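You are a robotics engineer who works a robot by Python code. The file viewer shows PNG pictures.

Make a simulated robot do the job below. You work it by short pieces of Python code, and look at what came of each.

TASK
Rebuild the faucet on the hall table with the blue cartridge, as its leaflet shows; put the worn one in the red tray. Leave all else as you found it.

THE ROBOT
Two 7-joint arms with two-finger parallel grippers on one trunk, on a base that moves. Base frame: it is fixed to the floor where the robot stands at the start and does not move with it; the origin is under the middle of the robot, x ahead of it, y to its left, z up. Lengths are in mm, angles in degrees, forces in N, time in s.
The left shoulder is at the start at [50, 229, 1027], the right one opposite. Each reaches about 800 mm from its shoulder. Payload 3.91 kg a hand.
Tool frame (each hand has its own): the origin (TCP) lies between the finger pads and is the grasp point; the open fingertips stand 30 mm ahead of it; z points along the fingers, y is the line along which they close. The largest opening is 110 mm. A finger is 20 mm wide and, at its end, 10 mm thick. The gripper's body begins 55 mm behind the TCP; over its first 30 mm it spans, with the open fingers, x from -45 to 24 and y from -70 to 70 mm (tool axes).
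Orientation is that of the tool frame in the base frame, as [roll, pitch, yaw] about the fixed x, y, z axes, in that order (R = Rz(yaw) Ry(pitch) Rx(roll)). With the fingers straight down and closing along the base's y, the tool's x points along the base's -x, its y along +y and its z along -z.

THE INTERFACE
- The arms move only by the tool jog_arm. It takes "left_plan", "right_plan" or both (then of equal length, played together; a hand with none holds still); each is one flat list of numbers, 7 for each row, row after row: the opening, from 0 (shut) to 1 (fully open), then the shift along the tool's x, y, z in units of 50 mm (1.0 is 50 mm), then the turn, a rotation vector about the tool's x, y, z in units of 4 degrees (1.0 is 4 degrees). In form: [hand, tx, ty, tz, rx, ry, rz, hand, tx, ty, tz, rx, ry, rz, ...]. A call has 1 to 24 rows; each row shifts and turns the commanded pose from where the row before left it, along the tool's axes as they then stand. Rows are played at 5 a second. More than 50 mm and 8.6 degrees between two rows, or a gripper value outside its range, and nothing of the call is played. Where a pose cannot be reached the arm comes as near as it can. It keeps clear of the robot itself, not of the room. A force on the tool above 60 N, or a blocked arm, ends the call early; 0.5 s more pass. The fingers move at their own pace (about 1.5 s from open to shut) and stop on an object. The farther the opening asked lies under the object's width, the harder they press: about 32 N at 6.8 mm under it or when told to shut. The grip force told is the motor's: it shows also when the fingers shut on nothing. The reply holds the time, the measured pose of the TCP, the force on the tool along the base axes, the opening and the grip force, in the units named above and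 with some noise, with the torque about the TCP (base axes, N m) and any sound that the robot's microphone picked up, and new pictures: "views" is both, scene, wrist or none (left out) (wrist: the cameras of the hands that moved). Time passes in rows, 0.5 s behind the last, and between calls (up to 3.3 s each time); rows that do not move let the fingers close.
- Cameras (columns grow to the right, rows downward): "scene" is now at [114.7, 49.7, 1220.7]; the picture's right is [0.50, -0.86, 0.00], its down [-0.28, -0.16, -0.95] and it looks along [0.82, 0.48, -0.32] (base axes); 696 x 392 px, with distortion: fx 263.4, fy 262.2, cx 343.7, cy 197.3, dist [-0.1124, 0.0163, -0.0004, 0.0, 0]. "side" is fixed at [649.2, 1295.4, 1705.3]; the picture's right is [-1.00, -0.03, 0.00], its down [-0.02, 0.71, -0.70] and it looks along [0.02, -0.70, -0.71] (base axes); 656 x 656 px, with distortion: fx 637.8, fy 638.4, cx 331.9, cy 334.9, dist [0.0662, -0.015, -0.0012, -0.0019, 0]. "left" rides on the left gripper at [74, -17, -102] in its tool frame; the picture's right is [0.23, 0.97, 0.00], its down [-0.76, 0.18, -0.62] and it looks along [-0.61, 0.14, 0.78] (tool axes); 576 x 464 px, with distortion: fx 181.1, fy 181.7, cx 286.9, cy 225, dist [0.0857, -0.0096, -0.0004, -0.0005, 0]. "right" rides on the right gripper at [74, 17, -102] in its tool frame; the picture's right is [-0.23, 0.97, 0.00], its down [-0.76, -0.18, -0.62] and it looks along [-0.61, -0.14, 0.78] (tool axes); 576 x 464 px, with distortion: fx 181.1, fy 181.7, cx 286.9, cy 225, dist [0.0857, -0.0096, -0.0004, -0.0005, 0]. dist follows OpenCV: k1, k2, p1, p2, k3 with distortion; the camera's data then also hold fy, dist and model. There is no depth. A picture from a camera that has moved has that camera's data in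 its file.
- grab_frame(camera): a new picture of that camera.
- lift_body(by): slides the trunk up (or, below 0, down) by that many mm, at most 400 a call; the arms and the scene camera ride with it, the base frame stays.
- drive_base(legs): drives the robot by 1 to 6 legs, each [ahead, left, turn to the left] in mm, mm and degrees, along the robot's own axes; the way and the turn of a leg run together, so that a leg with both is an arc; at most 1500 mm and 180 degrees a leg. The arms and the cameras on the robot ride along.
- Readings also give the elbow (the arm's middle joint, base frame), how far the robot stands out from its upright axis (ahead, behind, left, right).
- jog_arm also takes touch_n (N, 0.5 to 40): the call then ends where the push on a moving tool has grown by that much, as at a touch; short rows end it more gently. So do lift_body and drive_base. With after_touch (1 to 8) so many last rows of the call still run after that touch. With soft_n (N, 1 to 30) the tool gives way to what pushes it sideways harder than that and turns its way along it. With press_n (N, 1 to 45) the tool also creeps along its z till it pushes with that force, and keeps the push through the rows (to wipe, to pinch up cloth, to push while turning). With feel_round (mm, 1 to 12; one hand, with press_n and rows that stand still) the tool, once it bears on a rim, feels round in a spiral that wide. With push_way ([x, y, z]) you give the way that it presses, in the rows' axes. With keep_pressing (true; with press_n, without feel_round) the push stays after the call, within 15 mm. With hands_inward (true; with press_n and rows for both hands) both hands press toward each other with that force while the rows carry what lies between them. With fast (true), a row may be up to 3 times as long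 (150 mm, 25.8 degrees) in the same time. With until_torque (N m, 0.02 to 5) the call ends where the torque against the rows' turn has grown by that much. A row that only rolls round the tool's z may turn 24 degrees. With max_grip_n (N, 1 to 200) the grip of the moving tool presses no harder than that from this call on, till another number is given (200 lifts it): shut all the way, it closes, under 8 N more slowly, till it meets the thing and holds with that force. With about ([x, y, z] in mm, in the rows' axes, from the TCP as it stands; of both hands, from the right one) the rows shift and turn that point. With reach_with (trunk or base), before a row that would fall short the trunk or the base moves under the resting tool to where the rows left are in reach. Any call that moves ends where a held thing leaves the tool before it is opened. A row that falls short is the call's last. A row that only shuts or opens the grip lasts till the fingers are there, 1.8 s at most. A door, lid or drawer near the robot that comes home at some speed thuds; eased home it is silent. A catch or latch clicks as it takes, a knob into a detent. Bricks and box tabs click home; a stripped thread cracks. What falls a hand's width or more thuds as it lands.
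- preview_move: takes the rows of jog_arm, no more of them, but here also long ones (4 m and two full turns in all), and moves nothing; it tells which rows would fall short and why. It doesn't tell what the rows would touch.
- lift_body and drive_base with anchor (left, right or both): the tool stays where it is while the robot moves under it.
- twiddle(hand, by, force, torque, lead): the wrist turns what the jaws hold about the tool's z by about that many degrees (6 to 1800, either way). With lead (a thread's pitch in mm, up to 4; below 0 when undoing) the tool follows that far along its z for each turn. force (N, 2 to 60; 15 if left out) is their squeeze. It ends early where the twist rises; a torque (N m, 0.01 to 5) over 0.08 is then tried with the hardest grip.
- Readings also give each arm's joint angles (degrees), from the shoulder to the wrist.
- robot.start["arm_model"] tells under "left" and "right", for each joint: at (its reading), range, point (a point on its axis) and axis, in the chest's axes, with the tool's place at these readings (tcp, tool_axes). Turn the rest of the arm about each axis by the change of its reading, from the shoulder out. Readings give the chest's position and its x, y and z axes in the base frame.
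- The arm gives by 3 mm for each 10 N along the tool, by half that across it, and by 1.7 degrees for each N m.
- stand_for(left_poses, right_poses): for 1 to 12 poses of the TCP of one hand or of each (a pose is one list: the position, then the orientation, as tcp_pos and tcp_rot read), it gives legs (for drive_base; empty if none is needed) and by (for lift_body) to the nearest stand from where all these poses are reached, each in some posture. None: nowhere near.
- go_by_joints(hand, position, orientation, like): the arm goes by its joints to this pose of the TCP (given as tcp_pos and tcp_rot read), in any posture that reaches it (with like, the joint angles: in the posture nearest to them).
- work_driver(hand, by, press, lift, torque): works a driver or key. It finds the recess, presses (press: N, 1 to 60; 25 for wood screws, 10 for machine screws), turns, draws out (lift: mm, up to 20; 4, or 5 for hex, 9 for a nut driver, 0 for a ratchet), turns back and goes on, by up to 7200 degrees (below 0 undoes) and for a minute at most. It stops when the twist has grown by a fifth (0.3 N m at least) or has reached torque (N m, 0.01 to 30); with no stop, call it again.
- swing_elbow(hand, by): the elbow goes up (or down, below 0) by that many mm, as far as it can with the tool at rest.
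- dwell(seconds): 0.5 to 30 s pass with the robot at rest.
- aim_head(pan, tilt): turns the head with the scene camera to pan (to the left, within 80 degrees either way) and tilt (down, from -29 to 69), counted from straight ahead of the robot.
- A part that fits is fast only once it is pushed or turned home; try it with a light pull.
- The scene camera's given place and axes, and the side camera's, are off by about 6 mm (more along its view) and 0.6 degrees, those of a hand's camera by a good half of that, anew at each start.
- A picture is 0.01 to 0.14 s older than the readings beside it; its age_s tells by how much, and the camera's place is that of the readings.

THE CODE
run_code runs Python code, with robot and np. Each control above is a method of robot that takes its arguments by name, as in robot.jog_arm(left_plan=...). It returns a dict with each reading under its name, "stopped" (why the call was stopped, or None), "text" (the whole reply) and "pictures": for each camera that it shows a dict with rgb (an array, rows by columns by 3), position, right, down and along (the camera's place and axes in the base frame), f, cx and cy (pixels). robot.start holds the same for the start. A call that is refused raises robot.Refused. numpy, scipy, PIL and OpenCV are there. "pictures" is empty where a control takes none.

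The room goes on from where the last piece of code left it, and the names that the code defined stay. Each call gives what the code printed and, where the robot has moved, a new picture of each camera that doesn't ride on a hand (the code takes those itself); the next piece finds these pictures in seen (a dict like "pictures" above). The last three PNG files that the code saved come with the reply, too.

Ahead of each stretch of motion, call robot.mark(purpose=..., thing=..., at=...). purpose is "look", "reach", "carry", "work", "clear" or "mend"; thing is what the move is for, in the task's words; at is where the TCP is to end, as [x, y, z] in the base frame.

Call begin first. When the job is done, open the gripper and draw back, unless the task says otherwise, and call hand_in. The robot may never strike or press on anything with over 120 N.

Request:
begin()

```text
The code runs in /workdir/runs/start0.
time: 0.0
left_tcp_pos: [388.4, 451.6, 1095.3]
left_tcp_rot: [-180.0, 0.0, -180.0]
left_wrist_force: [0.5, -0.1, -0.5]
left_ft_torque: [-0.02, 0.01, 0.01]
left_opening: 109.9
left_grasp_force: 0.1
left_joint angles: [-11.0, 123.8, 26.4, 83.9, 122.6, -104.5, 9.4]
left_elbow: [100.0, 482.8, 1199.4]
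right_tcp_pos: [287.8, 9.2, 1139.4]
right_tcp_rot: [-180.0, 0.0, 179.9]
right_wrist_force: [-0.3, -0.6, 1.0]
right_ft_torque: [-0.05, 0.02, -0.01]
right_opening: 110.2
right_grasp_force: 0.0
right_joint angles: [120.5, 8.4, -64.2, 91.9, -55.2, 115.2, -81.3]
right_elbow: [310.6, -254.3, 1190.4]
trunk travel left (down, up): [-247.0, 256.0]
robot x, y, heading: [-1.5, 0.6, -0.1]
stands out: [434.0, 295.0, 549.0, 319.0]
chest position: [0.9, 1.2, 1026.5]
chest axes: [[1.0, 0.0, 0.0], [0.0, 1.0, 0.0], [0.0, 0.0, 1.0]]
head pan, tilt: [30.2, 18.9]
at 0 s; pictures: scene, side
```

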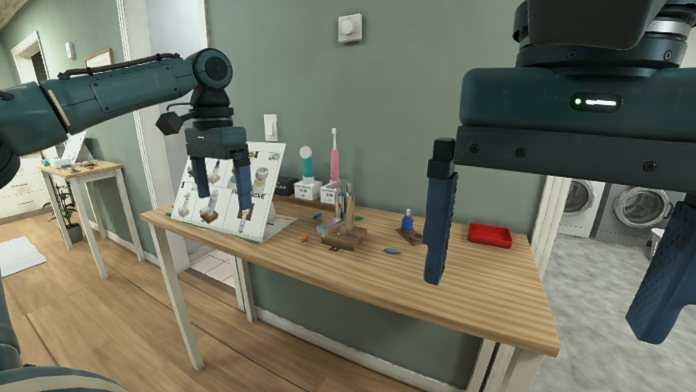

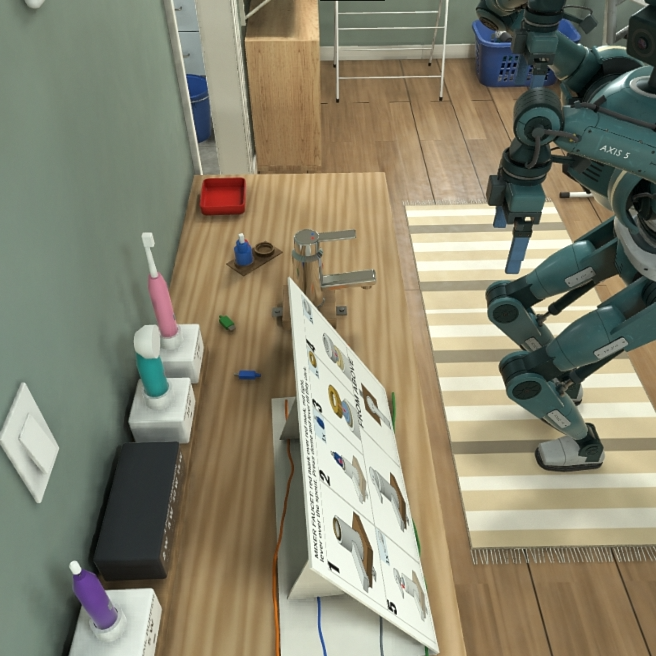

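```python
from PIL import Image
import cv2, json
print(robot.start.keys())
print(robot.start['arm_model'])
P={}
for c in ['scene','side','left','right']:
    r=robot.grab_frame(camera=c)
    p=r['pictures'][c]; P[c]=p
    print(c,{k:v for k,v in p.items() if k!='rgb'})
def save(p,name,box=None,s=2):
    im=Image.fromarray(np.asarray(p['rgb']).astype(np.uint8))
    if box: im=im.crop(box)
    im=im.resize((int(im.width*s),int(im.height*s)),Image.BICUBIC); im.save(name)
save(P['scene'],'a.png',(140,110,540,300),4)
save(P['left'],'b.png',None,2)
save(P['side'],'c.png',(180,160,460,656),3)
```

```text
dict_keys(['stopped', 'text', 'time', 'left_tcp_pos', 'left_tcp_rot', 'left_wrist_force', 'left_ft_torque', 'left_opening', 'left_grasp_force', 'left_joint angles', 'left_elbow', 'right_tcp_pos', 'right_tcp_rot', 'right_wrist_force', 'right_ft_torque', 'right_opening', 'right_grasp_force', 'right_joint angles', 'right_elbow', 'trunk travel left (down, up)', 'robot x, y, heading', 'stands out', 'chest position', 'chest axes', 'head pan, tilt', 'pictures', 'arm_model'])
{'left': {'at': [-10.98, 123.79, 26.42, 83.85, 122.62, -104.47, 9.37], 'range': [[-66.0, 170.0], [-23.0, 147.0], [-147.0, 147.0], [2.0, 144.0], [-164.0, 164.0], [-115.0, 115.0], [-172.0, 172.0]], 'point': [[50.0, 164.6, 0.0], [50.0, 229.0, 0.0], [59.9, 306.3, 50.8], [101.8, 481.7, 173.1], [193.6, 483.7, 207.5], [388.5, 451.6, 258.5], [388.5, 451.6, 203.5]], 'axis': [[0.0, -1.0, 0.0], [0.9817, 0.0, -0.1905], [-0.1059, -0.8311, -0.546], [0.2951, 0.4981, -0.8154], [-0.9555, 0.1571, -0.2498], [-0.1621, -0.9868, -0.0002], [-0.0001, -0.0002, 1.0]], 'slides': [False, False, False, False, False, False, False], 'tcp': [388.6, 451.7, 68.5], 'tool_axes': [[-1.0, -0.0006, -0.0001], [-0.0006, 1.0, 0.0002], [0.0001, 0.0002, -1.0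]]}, 'right': {'at': [120.5, 8.4, -64.16, 91.91, -55.17, 115.16, -81.31], 'range': [[-66.0, 170.0], [-23.0, 147.0], [-147.0, 147.0], [2.0, 144.0], [-164.0, 164.0], [-115.0, 115.0], [-172.0, 172.0]], 'point': [[50.0, -164.6, 0.0], [50.0, -229.0, 0.0], [129.3, -242.6, 46.7], [312.1, -256.5, 164.5], [315.9, -172.9, 215.7], [288.1, 9.6, 302.5], [288.1, 9.6, 247.5]], 'axis': [[0.0, -1.0, 0.0], [0.5076, 0.0, -0.8616], [0.8523, -0.1461, 0.5022], [-0.5117, -0.4312, 0.7431], [-0.1363, 0.8947, 0.4254], [-0.9886, -0.1507, 0.0003], [-0.0003, 0.0001, -1.0]], 'slides': [False, False, False, False, False, False, False], 'tcp': [288.1, 9.6, 112.5], 'tool_axes': [[-1.0, 0.0004, 0.0003], [0.0004, 1.0, 0.0001], [-0.0003, 0.0001, -1.0]]}}
scene {'position': array([ 114.7,   49.7, 1220.7]), 'right': array([ 0.503 , -0.8643,  0.    ]), 'down': array([-0.2797, -0.1628, -0.9462]), 'along': array([ 0.8178,  0.4759, -0.3237]), 'f': 263.4, 'cx': 343.7, 'cy': 197.3, 'fy': 262.2, 'dist': array([-0.1124,  0.0163, -0.0004,  0.    ,  0.    ]), 'model': 'radial', 'age_s': 0.104}
side {'position': array([ 649.2, 1295.4, 1705.3]), 'right': array([-0.9997, -0.0254,  0.    ]), 'down': array([-0.0181,  0.7144, -0.6996]), 'along': array([ 0.0177, -0.6993, -0.7146]), 'f': 637.8, 'cx': 331.9, 'cy': 334.9, 'fy': 638.4, 'dist': array([ 0.0662, -0.015 , -0.0012, -0.0019,  0.    ]), 'model': 'radial', 'age_s': 0.09}
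left {'position': array([ 315.2,  434.2, 1196.9]), 'right': array([-2.283e-01,  9.736e-01,  9.000e-04]), 'down': array([0.7616, 0.1781, 0.623 ]), 'along': array([ 0.6065,  0.143 , -0.7822]), 'f': 181.1, 'cx': 286.9, 'cy': 225.0, 'fy': 181.7, 'dist': array([ 0.0857, -0.0096, -0.0004, -0.0005,  0.    ]), 'model': 'radial', 'age_s': 0.11}
right {'position': array([ 213.4,   25.9, 1241.2]), 'right': array([ 0.2277,  0.9738, -0.001 ]), 'down': array([ 0.7621, -0.1776,  0.6225]), 'along': array([ 0.606 , -0.1425, -0.7826]), 'f': 181.1, 'cx': 286.9, 'cy': 225.0, 'fy': 181.7, 'dist': array([ 0.0857, -0.0096, -0.0004, -0.0005,  0.    ]), 'model': 'radial', 'age_s': 0.099}
at 0 s; pictures: a.png, b.png, c.png
```

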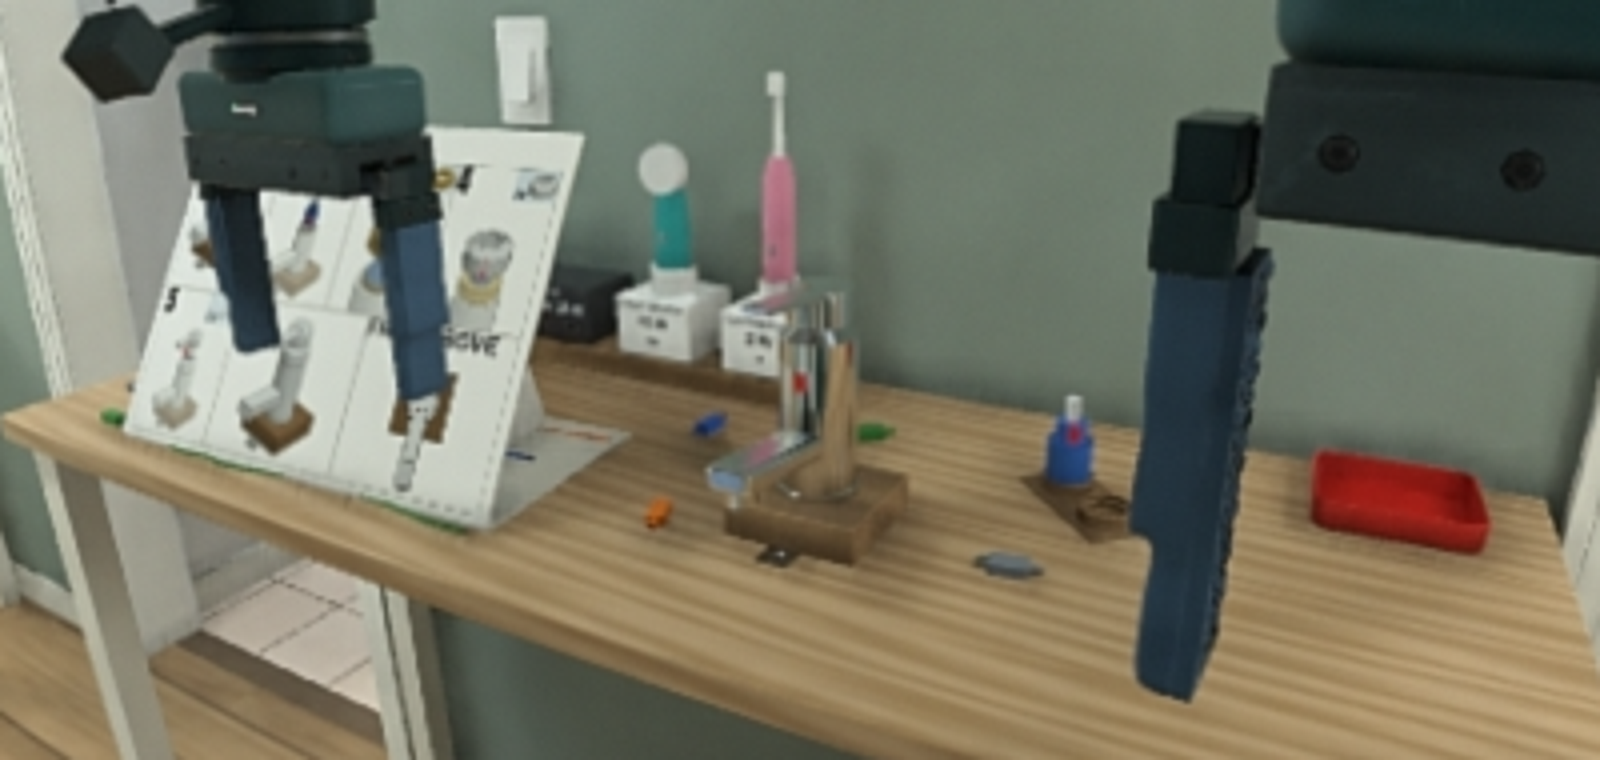

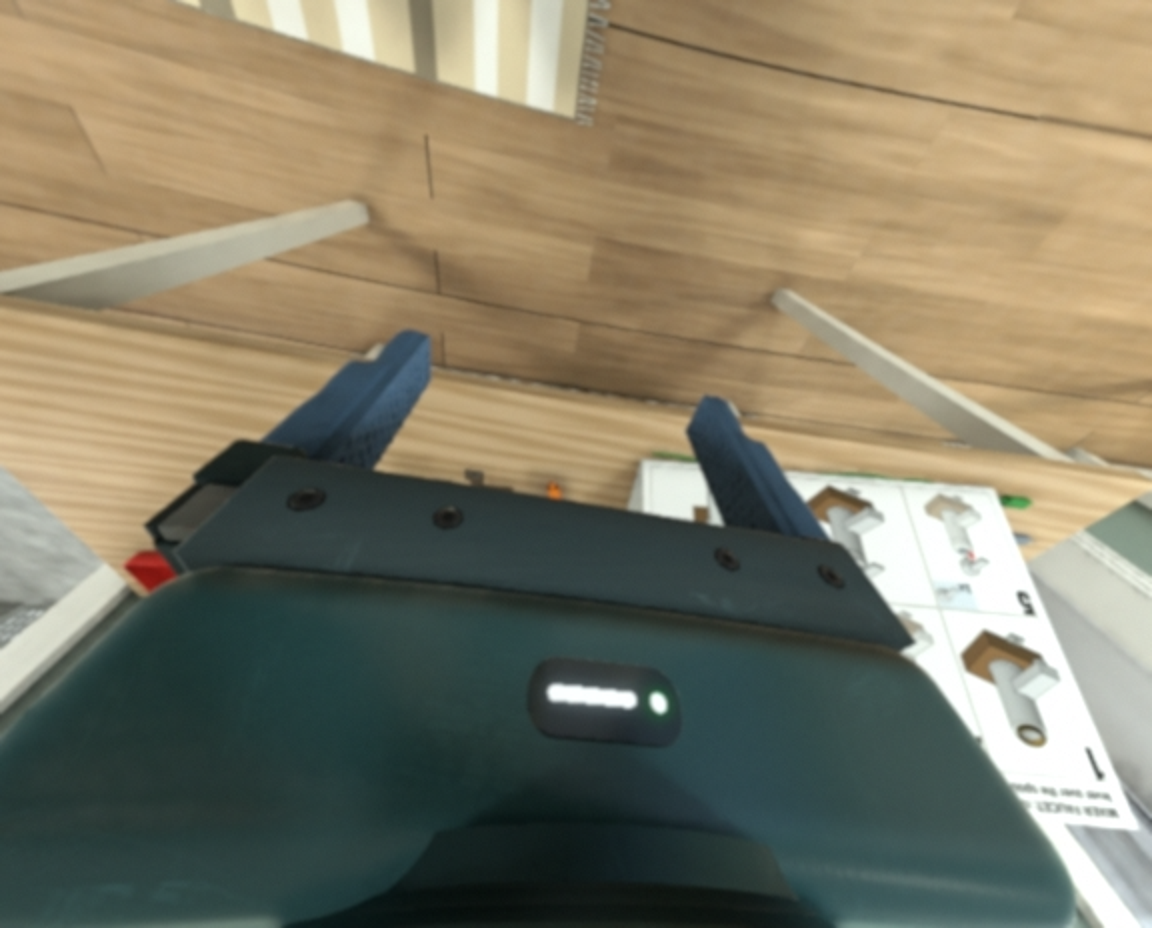

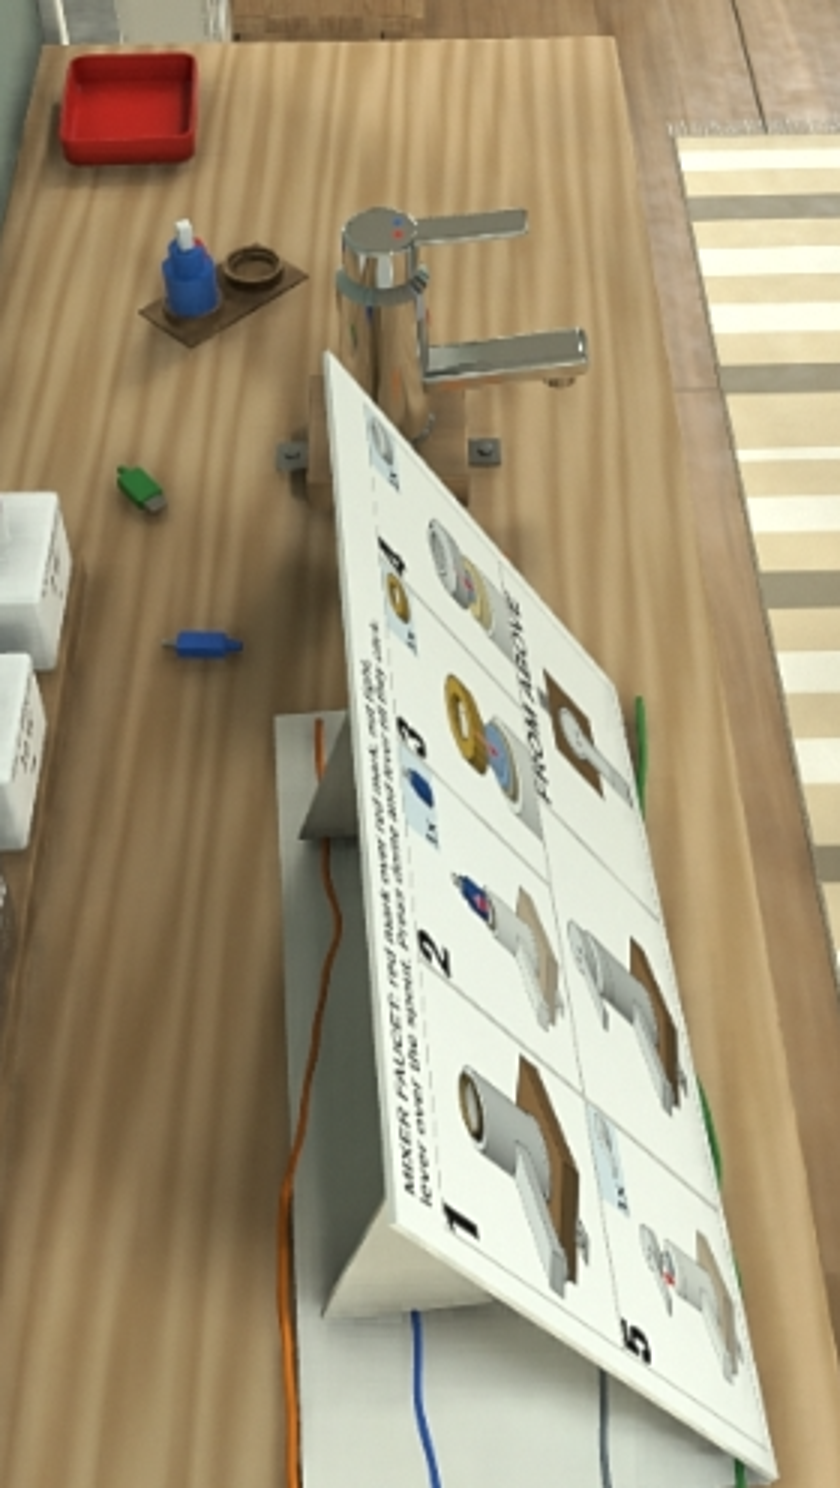

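```python
def avg(cam,n=8):
    ims=[]
    for i in range(n):
        p=robot.grab_frame(camera=cam)['pictures'][cam]; ims.append(np.asarray(p['rgb']).astype(np.float32))
    q=dict(p); q['rgb']=np.clip(np.mean(ims,0),0,255); return q
S0=avg('side',12); C0=avg('scene',12)
src=np.float32([[311,567],[289.3,277.3],[387,390],[439.3,652.7]])
W,H=1500,1100
M=cv2.getPerspectiveTransform(src,np.float32([[0,0],[W,0],[W,H],[0,H]]))
im=cv2.warpPerspective(S0['rgb'],M,(W,H),flags=cv2.INTER_LANCZOS4)
Image.fromarray(np.clip(im,0,255).astype(np.uint8)).save('a.png')
save(S0,'b.png',(190,165,400,345),6)
save(C0,'c.png',(290,165,450,275),8)
```

```text
at 0 s; pictures: a.png, b.png, c.png
```

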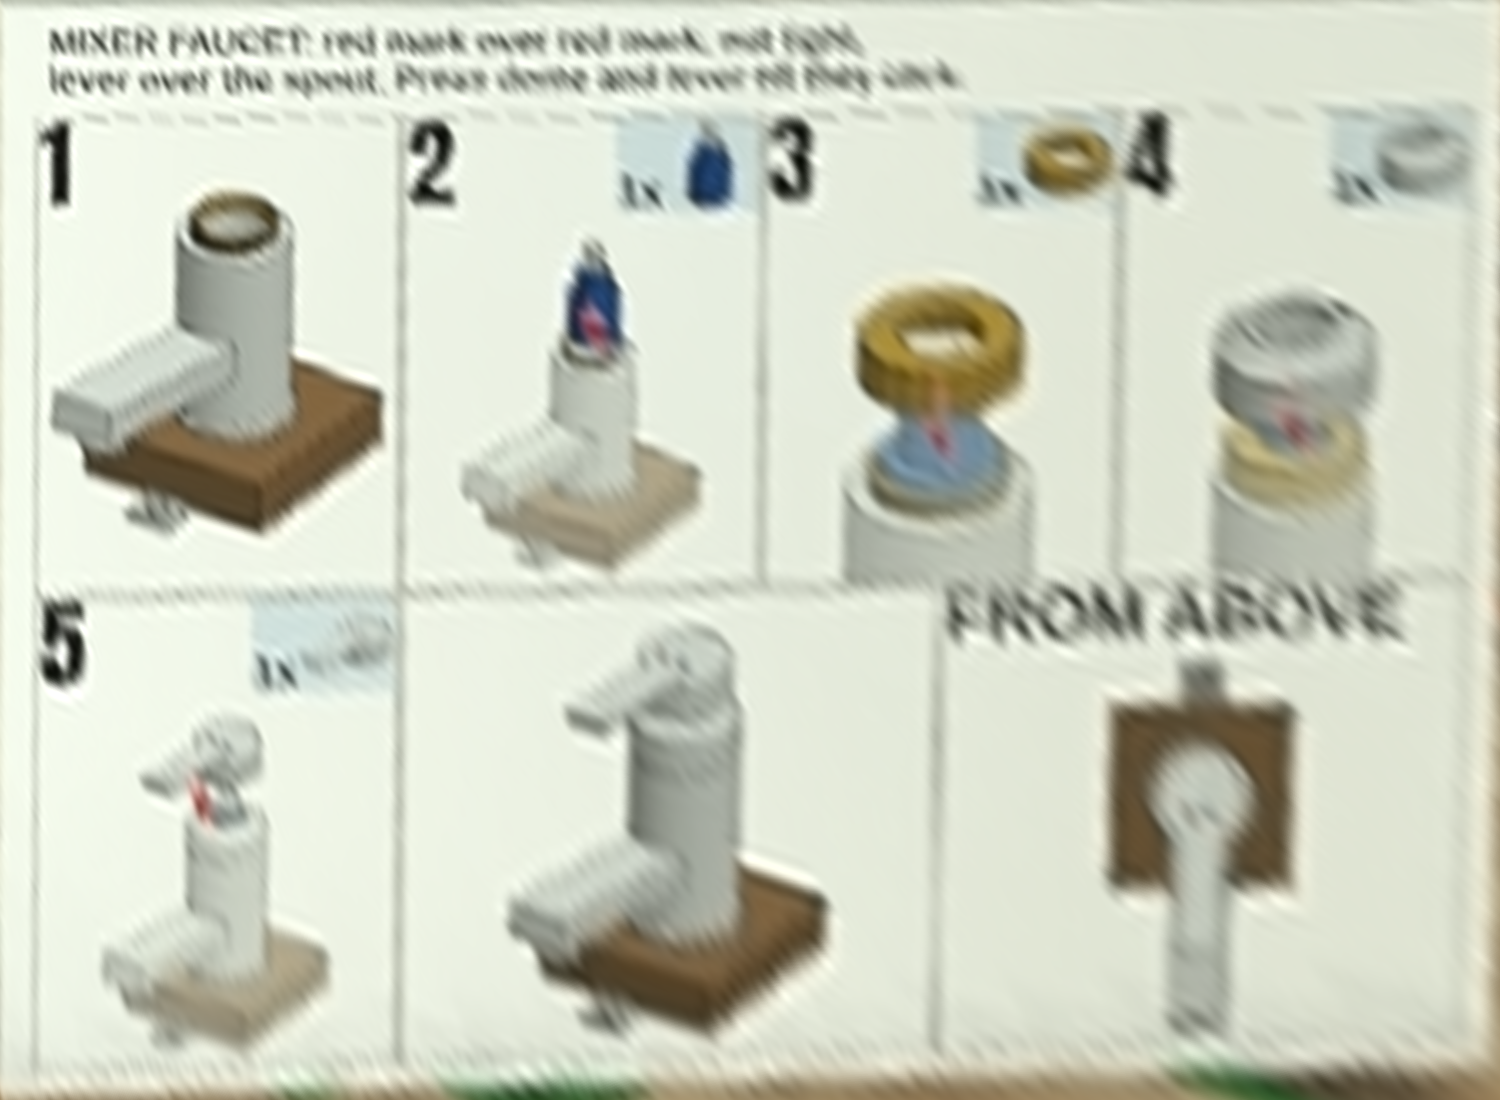

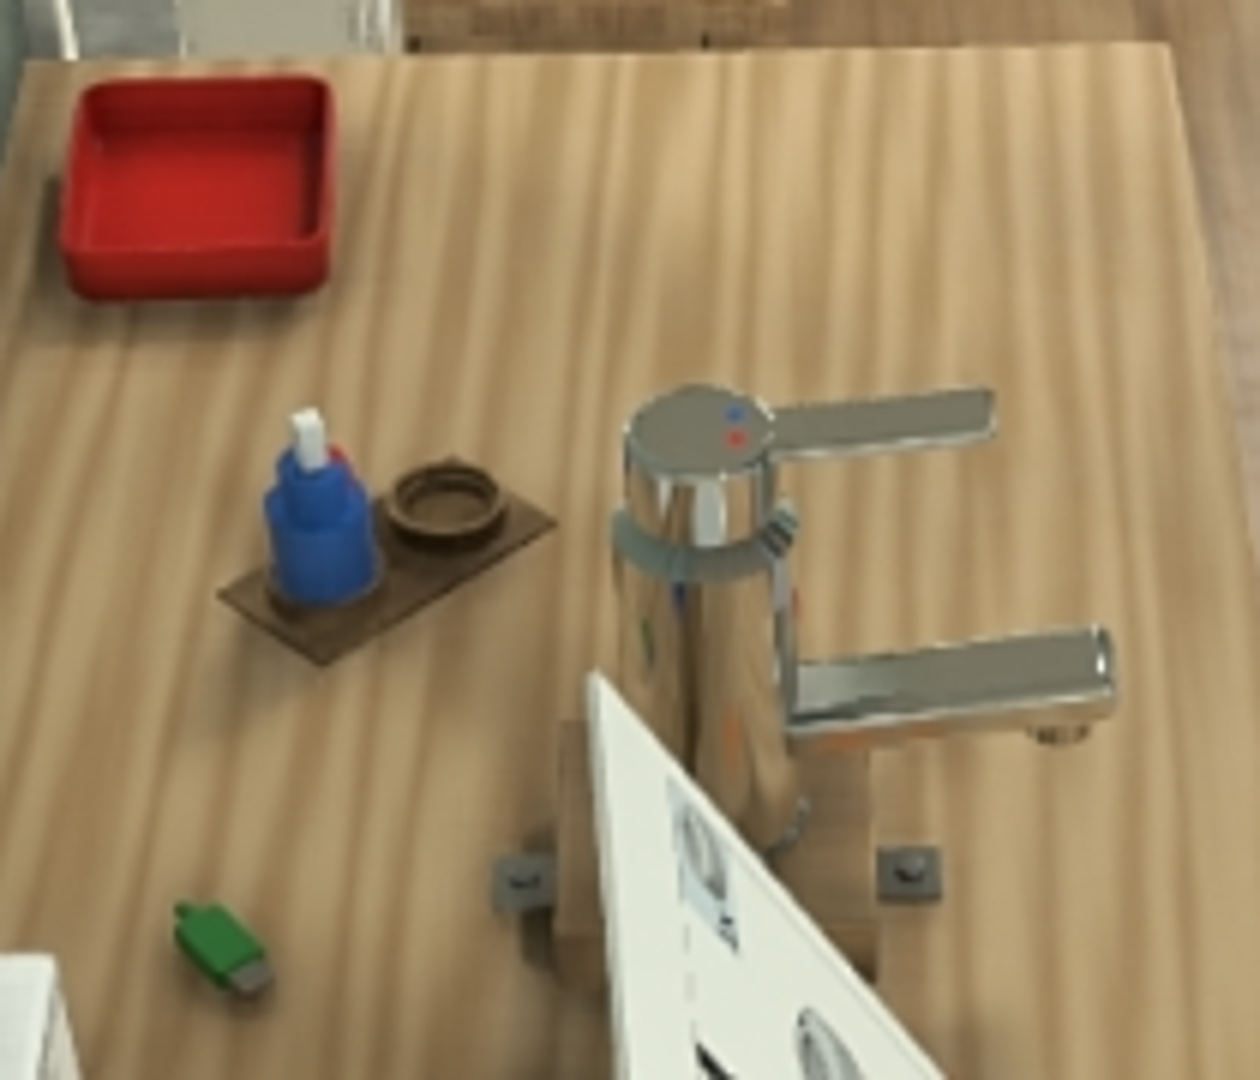

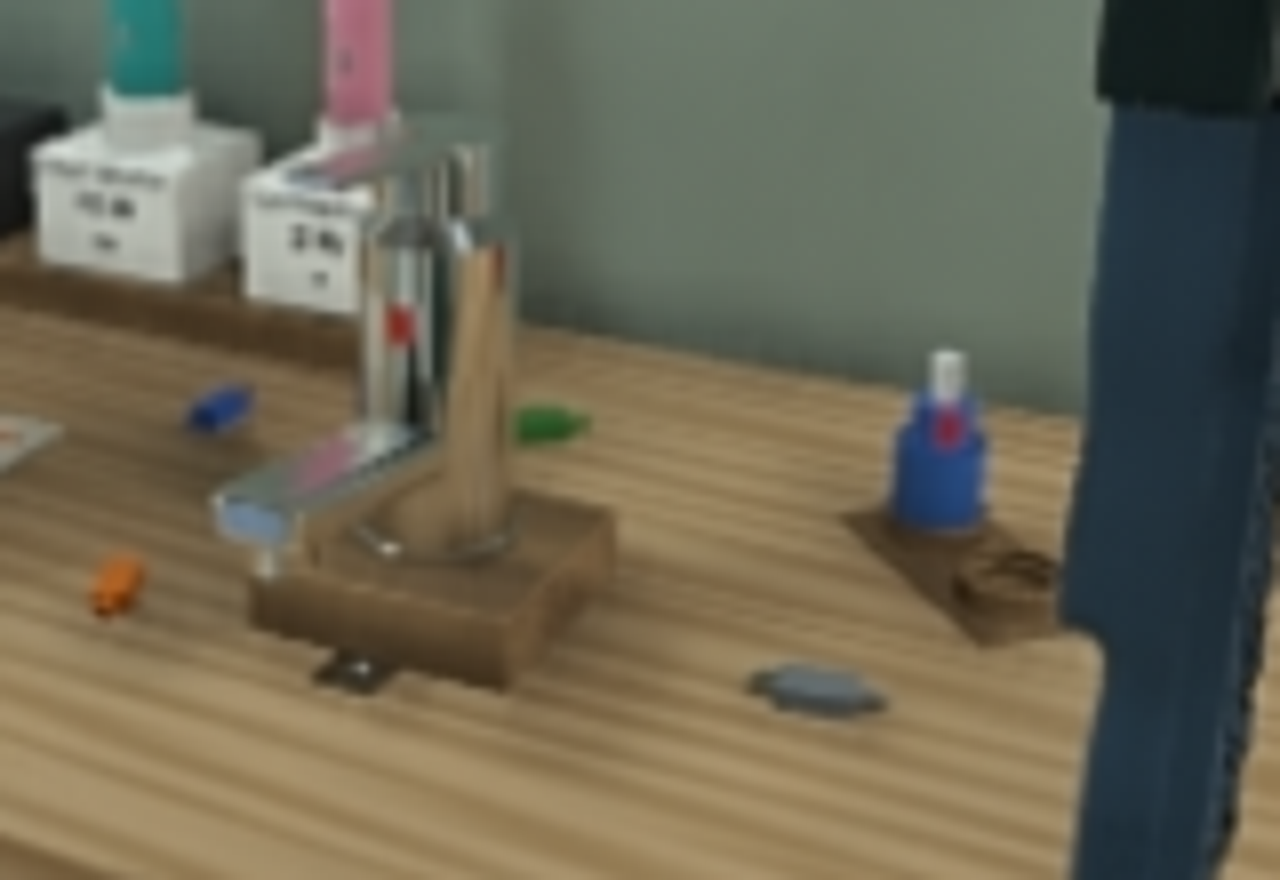

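```python
from scipy.spatial.transform import Rotation as Rot
def K(p): return np.array([[p['f'],0,p['cx']],[0,p.get('fy',p['f']),p['cy']],[0,0,1.]])
def Rc(p): return np.array([p['right'],p['down'],p['along']],float)
def ray(p,uv):
    x=cv2.undistortPointsIter(np.array([[uv]],float),K(p),np.array(p['dist'],float),None,None,(cv2.TERM_CRITERIA_COUNT|cv2.TERM_CRITERIA_EPS,100,1e-9))[0,0]
    d=Rc(p).T@np.array([x[0],x[1],1]); return np.array(p['position'],float),d/np.linalg.norm(d)
def proj(p,X):
    X=np.atleast_2d(np.array(X,float)); Y=(X-np.array(p['position']))@Rc(p).T
    uv,_=cv2.projectPoints(Y,np.zeros(3),np.zeros(3),K(p),np.array(p['dist'],float)); return uv[:,0,:]
def tri(*obs):
    A=np.zeros((3,3));b=np.zeros(3);rs=[]
    for p,uv in obs:
        o,d=ray(p,uv);M=np.eye(3)-np.outer(d,d);A+=M;b+=M@o;rs.append((o,M))
    X=np.linalg.solve(A,b); return X.round(1),[round(float(np.linalg.norm(M@(X-o))),1) for o,M in rs]
def onz(p,uv,z):
    o,d=ray(p,uv); return (o+d*(z-o[2])/d[2]).round(1)
def cr(box,s): return lambda x,y:(box[0]+(x+.5)/s-.5,box[1]+(y+.5)/s-.5)
s=cr((190,165),6); c=cr((290,165),8)
for n,a,b in [('stem top',s(306,417),c(947,355)),('lever top ctr',s(698,428),c(437,133)),('lever tip',s(992,410),c(310,175)),('tab screw',s(909,872),c(358,668)),('spout tip top',s(1105,655),c(255,503)),('green',s(220,945),c(545,424)),('stand corner',s(322,663),c(840,517)),('stand corner2',s(556,521),c(982,645)),('ring',s(447,497),c(1010,570))]:
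    print(n,tri((S0,a),(C0,b)))
print('table corner',tri((S0,s(1168,44)),(C0,(558,349))))
print('table corner back',tri((S0,s(26,62)),(C0,(526,235))))
```

```text
stem top (array([859.1, 255.3, 927.2]), [0.2, 0.2])
lever top ctr (array([ 716.4,  397.4, 1030.6]), [1.2, 1.2])
lever tip (array([ 631.8,  394. , 1037.1]), [0.4, 0.4])
tab screw (array([654.1, 393.5, 853.4]), [0.1, 0.1])
spout tip top (array([594.1, 390.8, 942.6]), [1.2, 1.2])
green (array([871.8, 434.1, 855.1]), [0.4, 0.4])
stand corner (array([856.9, 292.1, 850.8]), [0.2, 0.2])
stand corner2 (array([782.9, 211.6, 850.3]), [0.4, 0.4])
ring (array([821. , 213.7, 862.4]), [0.1, 0.1])
table corner (array([ 553.6, -121.5,  843.3]), [0.2, 0.2])
table corner back (array([1027.3,  -96. ,  844.7]), [2.7, 2.7])
at 0 s; pictures: none, as the robot has not moved
```

```python
c4=cr((140,110),4)
print('leaflet TR',tri((S0,(289.3,277.3)),(C0,c4(584,134))))
print('leaflet BR',tri((S0,(387,390)),(C0,c4(490,527))))
print('leaflet BL',tri((S0,(439.3,652.7)),(C0,c4(124,432))))
for n,a in [('tray rim',s(85,80)),('tray rim',s(333,76)),('tray rim',s(330,245)),('tray rim',s(60,250))]: print(n,onz(S0,a,880))
print('tray corner top',tri((S0,s(328,243)),(C0,c4(1312,490))),'bottom',tri((S0,s(325,293)),(C0,c4(1314,528))))
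print('grey plug',onz(C0,c(818,690),855),'orange',onz(C0,c(118,585),855))
print('table edge',onz(S0,(386,173),848),onz(S0,(420,380),848),onz(S0,(465,650),848))
D=[180,0,183]
try:
    print(robot.stand_for(left_poses=[[716,397,1040]+D,[716,397,1100]+D],right_poses=[[716,397,1010]+D,[716,397,1120]+D,[859,255,925,180,0,200],[920,20,925]+D,[680,150,882]+D]))
except Exception as e: print(e)
save(S0,'a.png',(380,0,656,560),2.5)
```

```text
leaflet TR (array([ 726.2,  611.4, 1120. ]), [0.4, 0.4])
leaflet BR (array([573.7, 592.1, 855.1]), [1.9, 1.9])
leaflet BL (array([ 521.6, 1012.7,  856.3]), [1.3, 1.3])
tray rim [984.9 -22.2 880. ]
tray rim [888.2 -28.7 880. ]
tray rim [875.8  86.5 880. ]
tray rim [975.5  93.2 880. ]
tray corner top (array([879. ,  77.9, 878.9]), [3.4, 3.4]) bottom (array([883.2,  70.9, 849.1]), [1.3, 1.3])
grey plug [716.2 249.4 855. ] orange [658.2 501.2 855. ]
table edge [ 550.  -109.3  848. ] [512.8 563.4 848. ] [ 489.  1005.3  848. ]
{'stopped': None, 'text': 'legs: [[375.0, 300.0, 0.0]]\nby: 100.0', 'legs': [[375.0, 300.0, 0.0]], 'by': 100.0, 'pictures': {}}
at 0 s; pictures: scene, side, a.png
```

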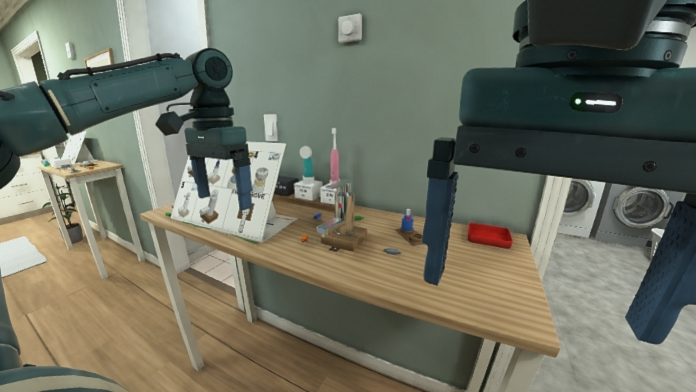

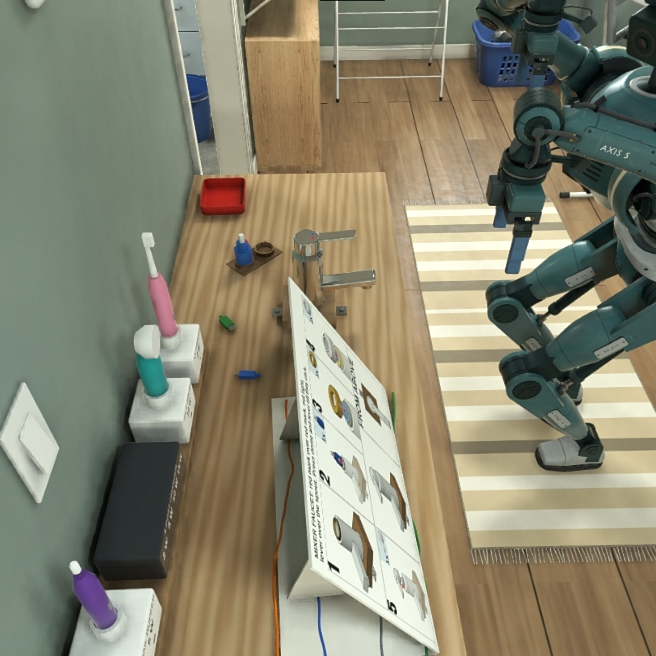

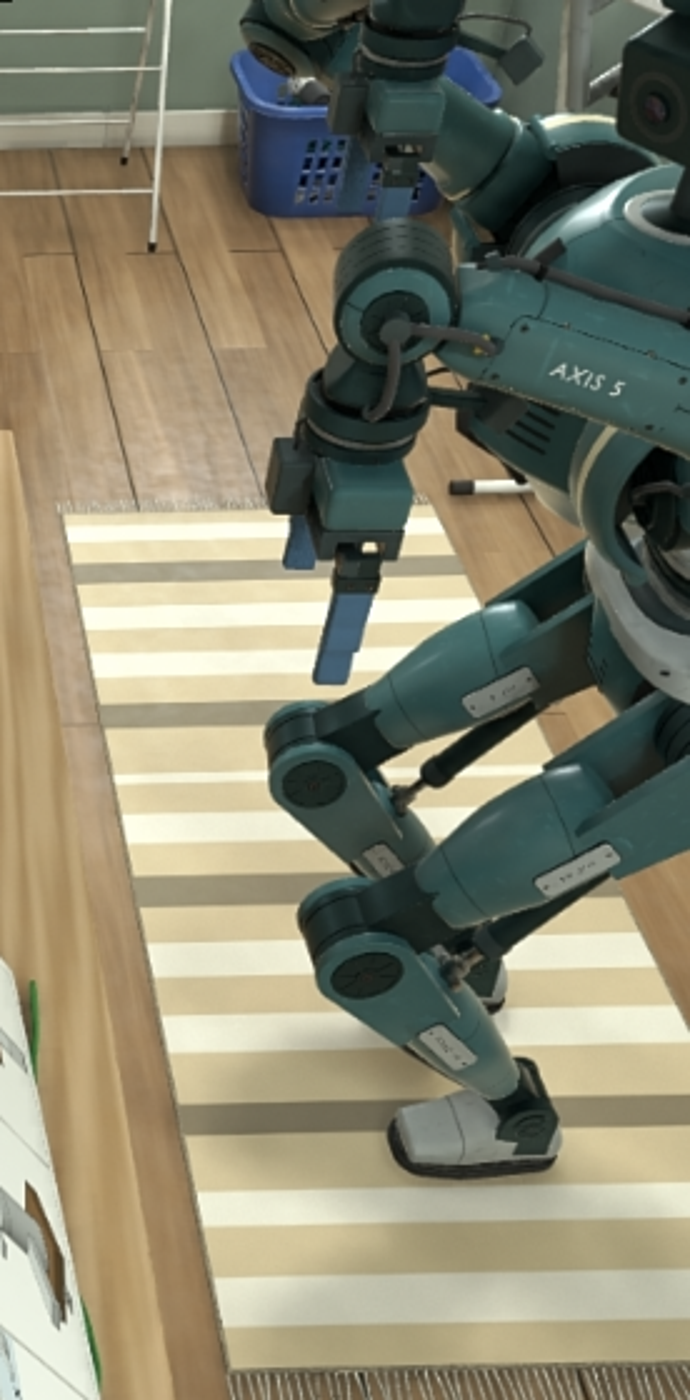

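```python
from scipy.optimize import least_squares
AM=robot.start['arm_model']
def fk(h,q):
    m=AM[h];R=np.eye(3);t=np.zeros(3);pts=[]
    for i in range(7):
        a=np.array(m['axis'][i]);p=np.array(m['point'][i]);pts.append(R@p+t)
        Ri=Rot.from_rotvec(a/np.linalg.norm(a)*np.radians(q[i]-m['at'][i])).as_matrix()
        t=R@(p-Ri@p)+t;R=R@Ri
    return R@np.array(m['tcp'])+t,R@np.array(m['tool_axes']).T,np.array(pts)
def RM(e): return Rot.from_euler('xyz',e,degrees=True).as_matrix()
def ik(h,pos,e,chest,q0=None):
    m=AM[h];lo,hi=np.array(m['range']).T;q0=np.clip(np.array(m['at'] if q0 is None else q0),lo+3.1,hi-3.1)
    def f(q):
        p,R,_=fk(h,q);return np.r_[p+chest-pos,200*Rot.from_matrix(R@RM(e).T).as_rotvec(),0.01*(q-q0)]
    r=least_squares(f,q0,bounds=(lo+3,hi-3));return r.x,np.linalg.norm(r.fun[:6]),fk(h,r.x)[2][3]+chest
for ch in [(320,280,1200),(320,280,1160),(320,250,1200),(340,260,1180)]:
    ch=np.array(ch,float);print(ch)
    for h,p,e in [('left',[716,397,1040],D),('left',[716,397,1100],D),('right',[716,397,1010],D),('right',[716,397,1120],D),('right',[859,255,925],[180,0,200]),('right',[915,40,935],D),('right',[680,150,882],D)]:
        q,er,el=ik(h,np.array(p,float),e,ch);print(' ',h,p,q.round(0),round(er,1),el.round(0))
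```

```text
[ 320.  280. 1200.]
  left [716, 397, 1040] [-63. 144.  65. 116. 106. -72.  75.] 7.6 [ 607.  677. 1311.]
  left [716, 397, 1100] [-63. 144.  75. 112. 111. -84.  75.] 0.0 [ 606.  676. 1315.]
  right [716, 397, 1010] [ 94.  -5. -94.  81. -85.  86. -97.] 0.0 [ 676.  100. 1219.]
  right [716, 397, 1120] [104.  -6. -85.  77. -77.  96. -99.] 0.0 [ 667.  102. 1274.]
  right [859, 255, 925] [  85.    9.  -98.   65.  -91.   80. -144.] 0.0 [ 678.   21. 1169.]
  right [915, 40, 935] [  85.   30.  -95.   59.  -90.   81. -154.] 0.0 [ 647.  -87. 1172.]
  right [680, 150, 882] [  79.   40. -104.  118. -107.   76. -102.] 0.0 [ 615. -133. 1150.]
[ 320.  280. 1160.]
  left [716, 397, 1040] [-63. 144.  72. 113. 109. -80.  75.] 1.6 [ 606.  676. 1273.]
  left [716, 397, 1100] [-62. 144.  81. 109. 114. -90.  74.] 0.0 [ 603.  675. 1282.]
  right [716, 397, 1010] [ 97.  -5. -91.  81. -82.  90. -97.] 0.0 [ 674.   99. 1200.]
  right [716, 397, 1120] [ 107.   -7.  -83.   74.  -75.  100. -100.] 0.0 [ 661.  107. 1254.]
  right [859, 255, 925] [  88.   10.  -96.   67.  -89.   84. -143.] 0.0 [ 679.   17. 1148.]
  right [915, 40, 935] [  88.   31.  -94.   61.  -89.   85. -153.] 0.0 [ 646.  -92. 1150.]
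  right [680, 150, 882] [  83.   41. -100.  121. -102.   80. -102.] 0.0 [ 614. -138. 1126.]
[ 320.  250. 1200.]
  left [716, 397, 1040] [-55. 144.  55. 116. 111. -68.  70.] 0.0 [ 591.  648. 1338.]
  left [716, 397, 1100] [-48. 144.  56. 114. 119. -73.  66.] 0.0 [ 570.  648. 1368.]
  right [716, 397, 1010] [ 94. -11. -95.  74. -84.  86. -98.] 0.0 [ 670.  101. 1221.]
  right [716, 397, 1120] [ 105.  -12.  -86.   70.  -77.   96. -100.] 0.0 [ 660.  104. 1276.]
  right [859, 255, 925] [  85.    4.  -98.   60.  -90.   80. -144.] 0.0 [ 679.   20. 1168.]
  right [915, 40, 935] [  85.   27.  -95.   59.  -90.   81. -151.] 0.0 [ 654. -102. 1172.]
  right [680, 150, 882] [  80.   34. -104.  116. -106.   76.  -99.] 0.0 [ 632. -137. 1148.]
[ 340.  260. 1180.]
  left [716, 397, 1040] [-53. 144.  57. 119. 113. -69.  73.] 0.0 [ 604.  658. 1329.]
  left [716, 397, 1100] [-45. 144.  59. 116. 122. -75.  69.] 0.0 [ 582.  657. 1357.]
  right [716, 397, 1010] [ 96.  -9. -93.  81. -83.  87. -94.] 0.0 [ 692.   98. 1212.]
  right [716, 397, 1120] [106.  -9. -84.  75. -75.  97. -96.] 0.0 [ 680.  102. 1267.]
  right [859, 255, 925] [  87.    9.  -97.   70.  -90.   81. -139.] 0.0 [ 699.    4. 1160.]
  right [915, 40, 935] [  86.   32.  -95.   68.  -90.   83. -147.] 0.0 [ 662. -118. 1162.]
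  right [680, 150, 882] [  81.   37. -102.  122. -106.   79.  -96.] 0.0 [ 644. -142. 1135.]
at 0 s; pictures: none, as the robot has not moved
```

```python
def show(r,keys=None):
    print(r['text'])
robot.mark(purpose='reach',thing='faucet',at=[708,697,1275])
r=robot.lift_body(by=180); print(r['stopped'],r['left_tcp_pos'],r['stands out'])
r=robot.drive_base(legs=[[320,245,0]]); show(r); LAST=r
```

```text
None [388.1, 451.8, 1274.0] [434.0, 295.0, 549.0, 319.0]
time: 5.9
left_tcp_pos: [706.0, 697.4, 1275.7]
left_tcp_rot: [-180.0, 0.0, -180.0]
left_wrist_force: [-0.2, -0.3, -0.7]
left_ft_torque: [-0.01, 0.0, -0.01]
left_opening: 109.9
left_grasp_force: 0.0
left_joint angles: [-10.9, 123.9, 26.3, 83.9, 122.7, -104.4, 9.3]
left_elbow: [419.6, 727.3, 1379.2]
right_tcp_pos: [605.6, 256.1, 1320.1]
right_tcp_rot: [-180.0, 0.0, 179.9]
right_wrist_force: [-0.1, -0.2, -0.6]
right_ft_torque: [-0.02, 0.02, 0.02]
right_opening: 110.2
right_grasp_force: 0.0
right_joint angles: [120.5, 8.4, -64.2, 91.9, -55.2, 115.1, -81.3]
right_elbow: [628.1, -9.7, 1372.5]
trunk travel left (down, up): [-427.0, 76.0]
robot x, y, heading: [318.7, 244.0, -0.1]
stands out: [434.0, 295.0, 549.0, 319.0]
chest position: [316.9, 246.4, 1207.0]
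chest axes: [[1.0, 0.0001, -0.0001], [-0.0001, 1.0, -0.0003], [0.0001, 0.0003, 1.0]]
head pan, tilt: [30.2, 18.9]
at 6 s; pictures: scene, side
```

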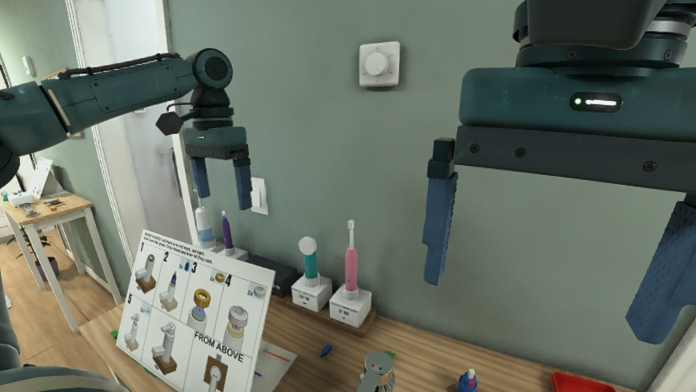

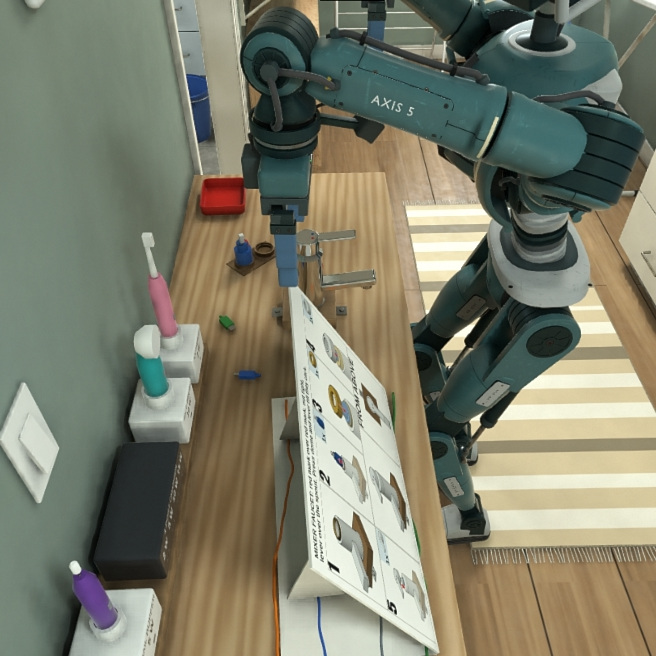

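```python
C1=avg('scene',8)
robot.mark(purpose='look',thing='faucet',at=[706,697,1275])
r=robot.aim_head(pan=14,tilt=52); LAST=r
C2=avg('scene',12)
print({k:v for k,v in C2.items() if k!='rgb'})
save(C2,'a.png',None,2)
u=proj(C2,[700,397,960])[0];print(u)
box=(int(u[0])-60,int(u[1])-75,int(u[0])+160,int(u[1])+75);print(box)
save(C2,'b.png',box,7)
save(C1,'c.png',(105,220,295,392),6)
```

```text
{'position': array([ 426.1,  267.7, 1352.6]), 'right': array([ 0.2692, -0.9631,  0.    ]), 'down': array([-0.7236, -0.2022, -0.6599]), 'along': array([ 0.6355,  0.1776, -0.7514]), 'f': 263.4, 'cx': 343.7, 'cy': 197.3, 'fy': 262.2, 'dist': array([-0.1124,  0.0163, -0.0004,  0.    ,  0.    ]), 'model': 'radial', 'age_s': 0.111}
[316.55683503 215.77677275]
(256, 140, 476, 290)
at 7 s; pictures: scene, side, a.png, b.png, c.png
```

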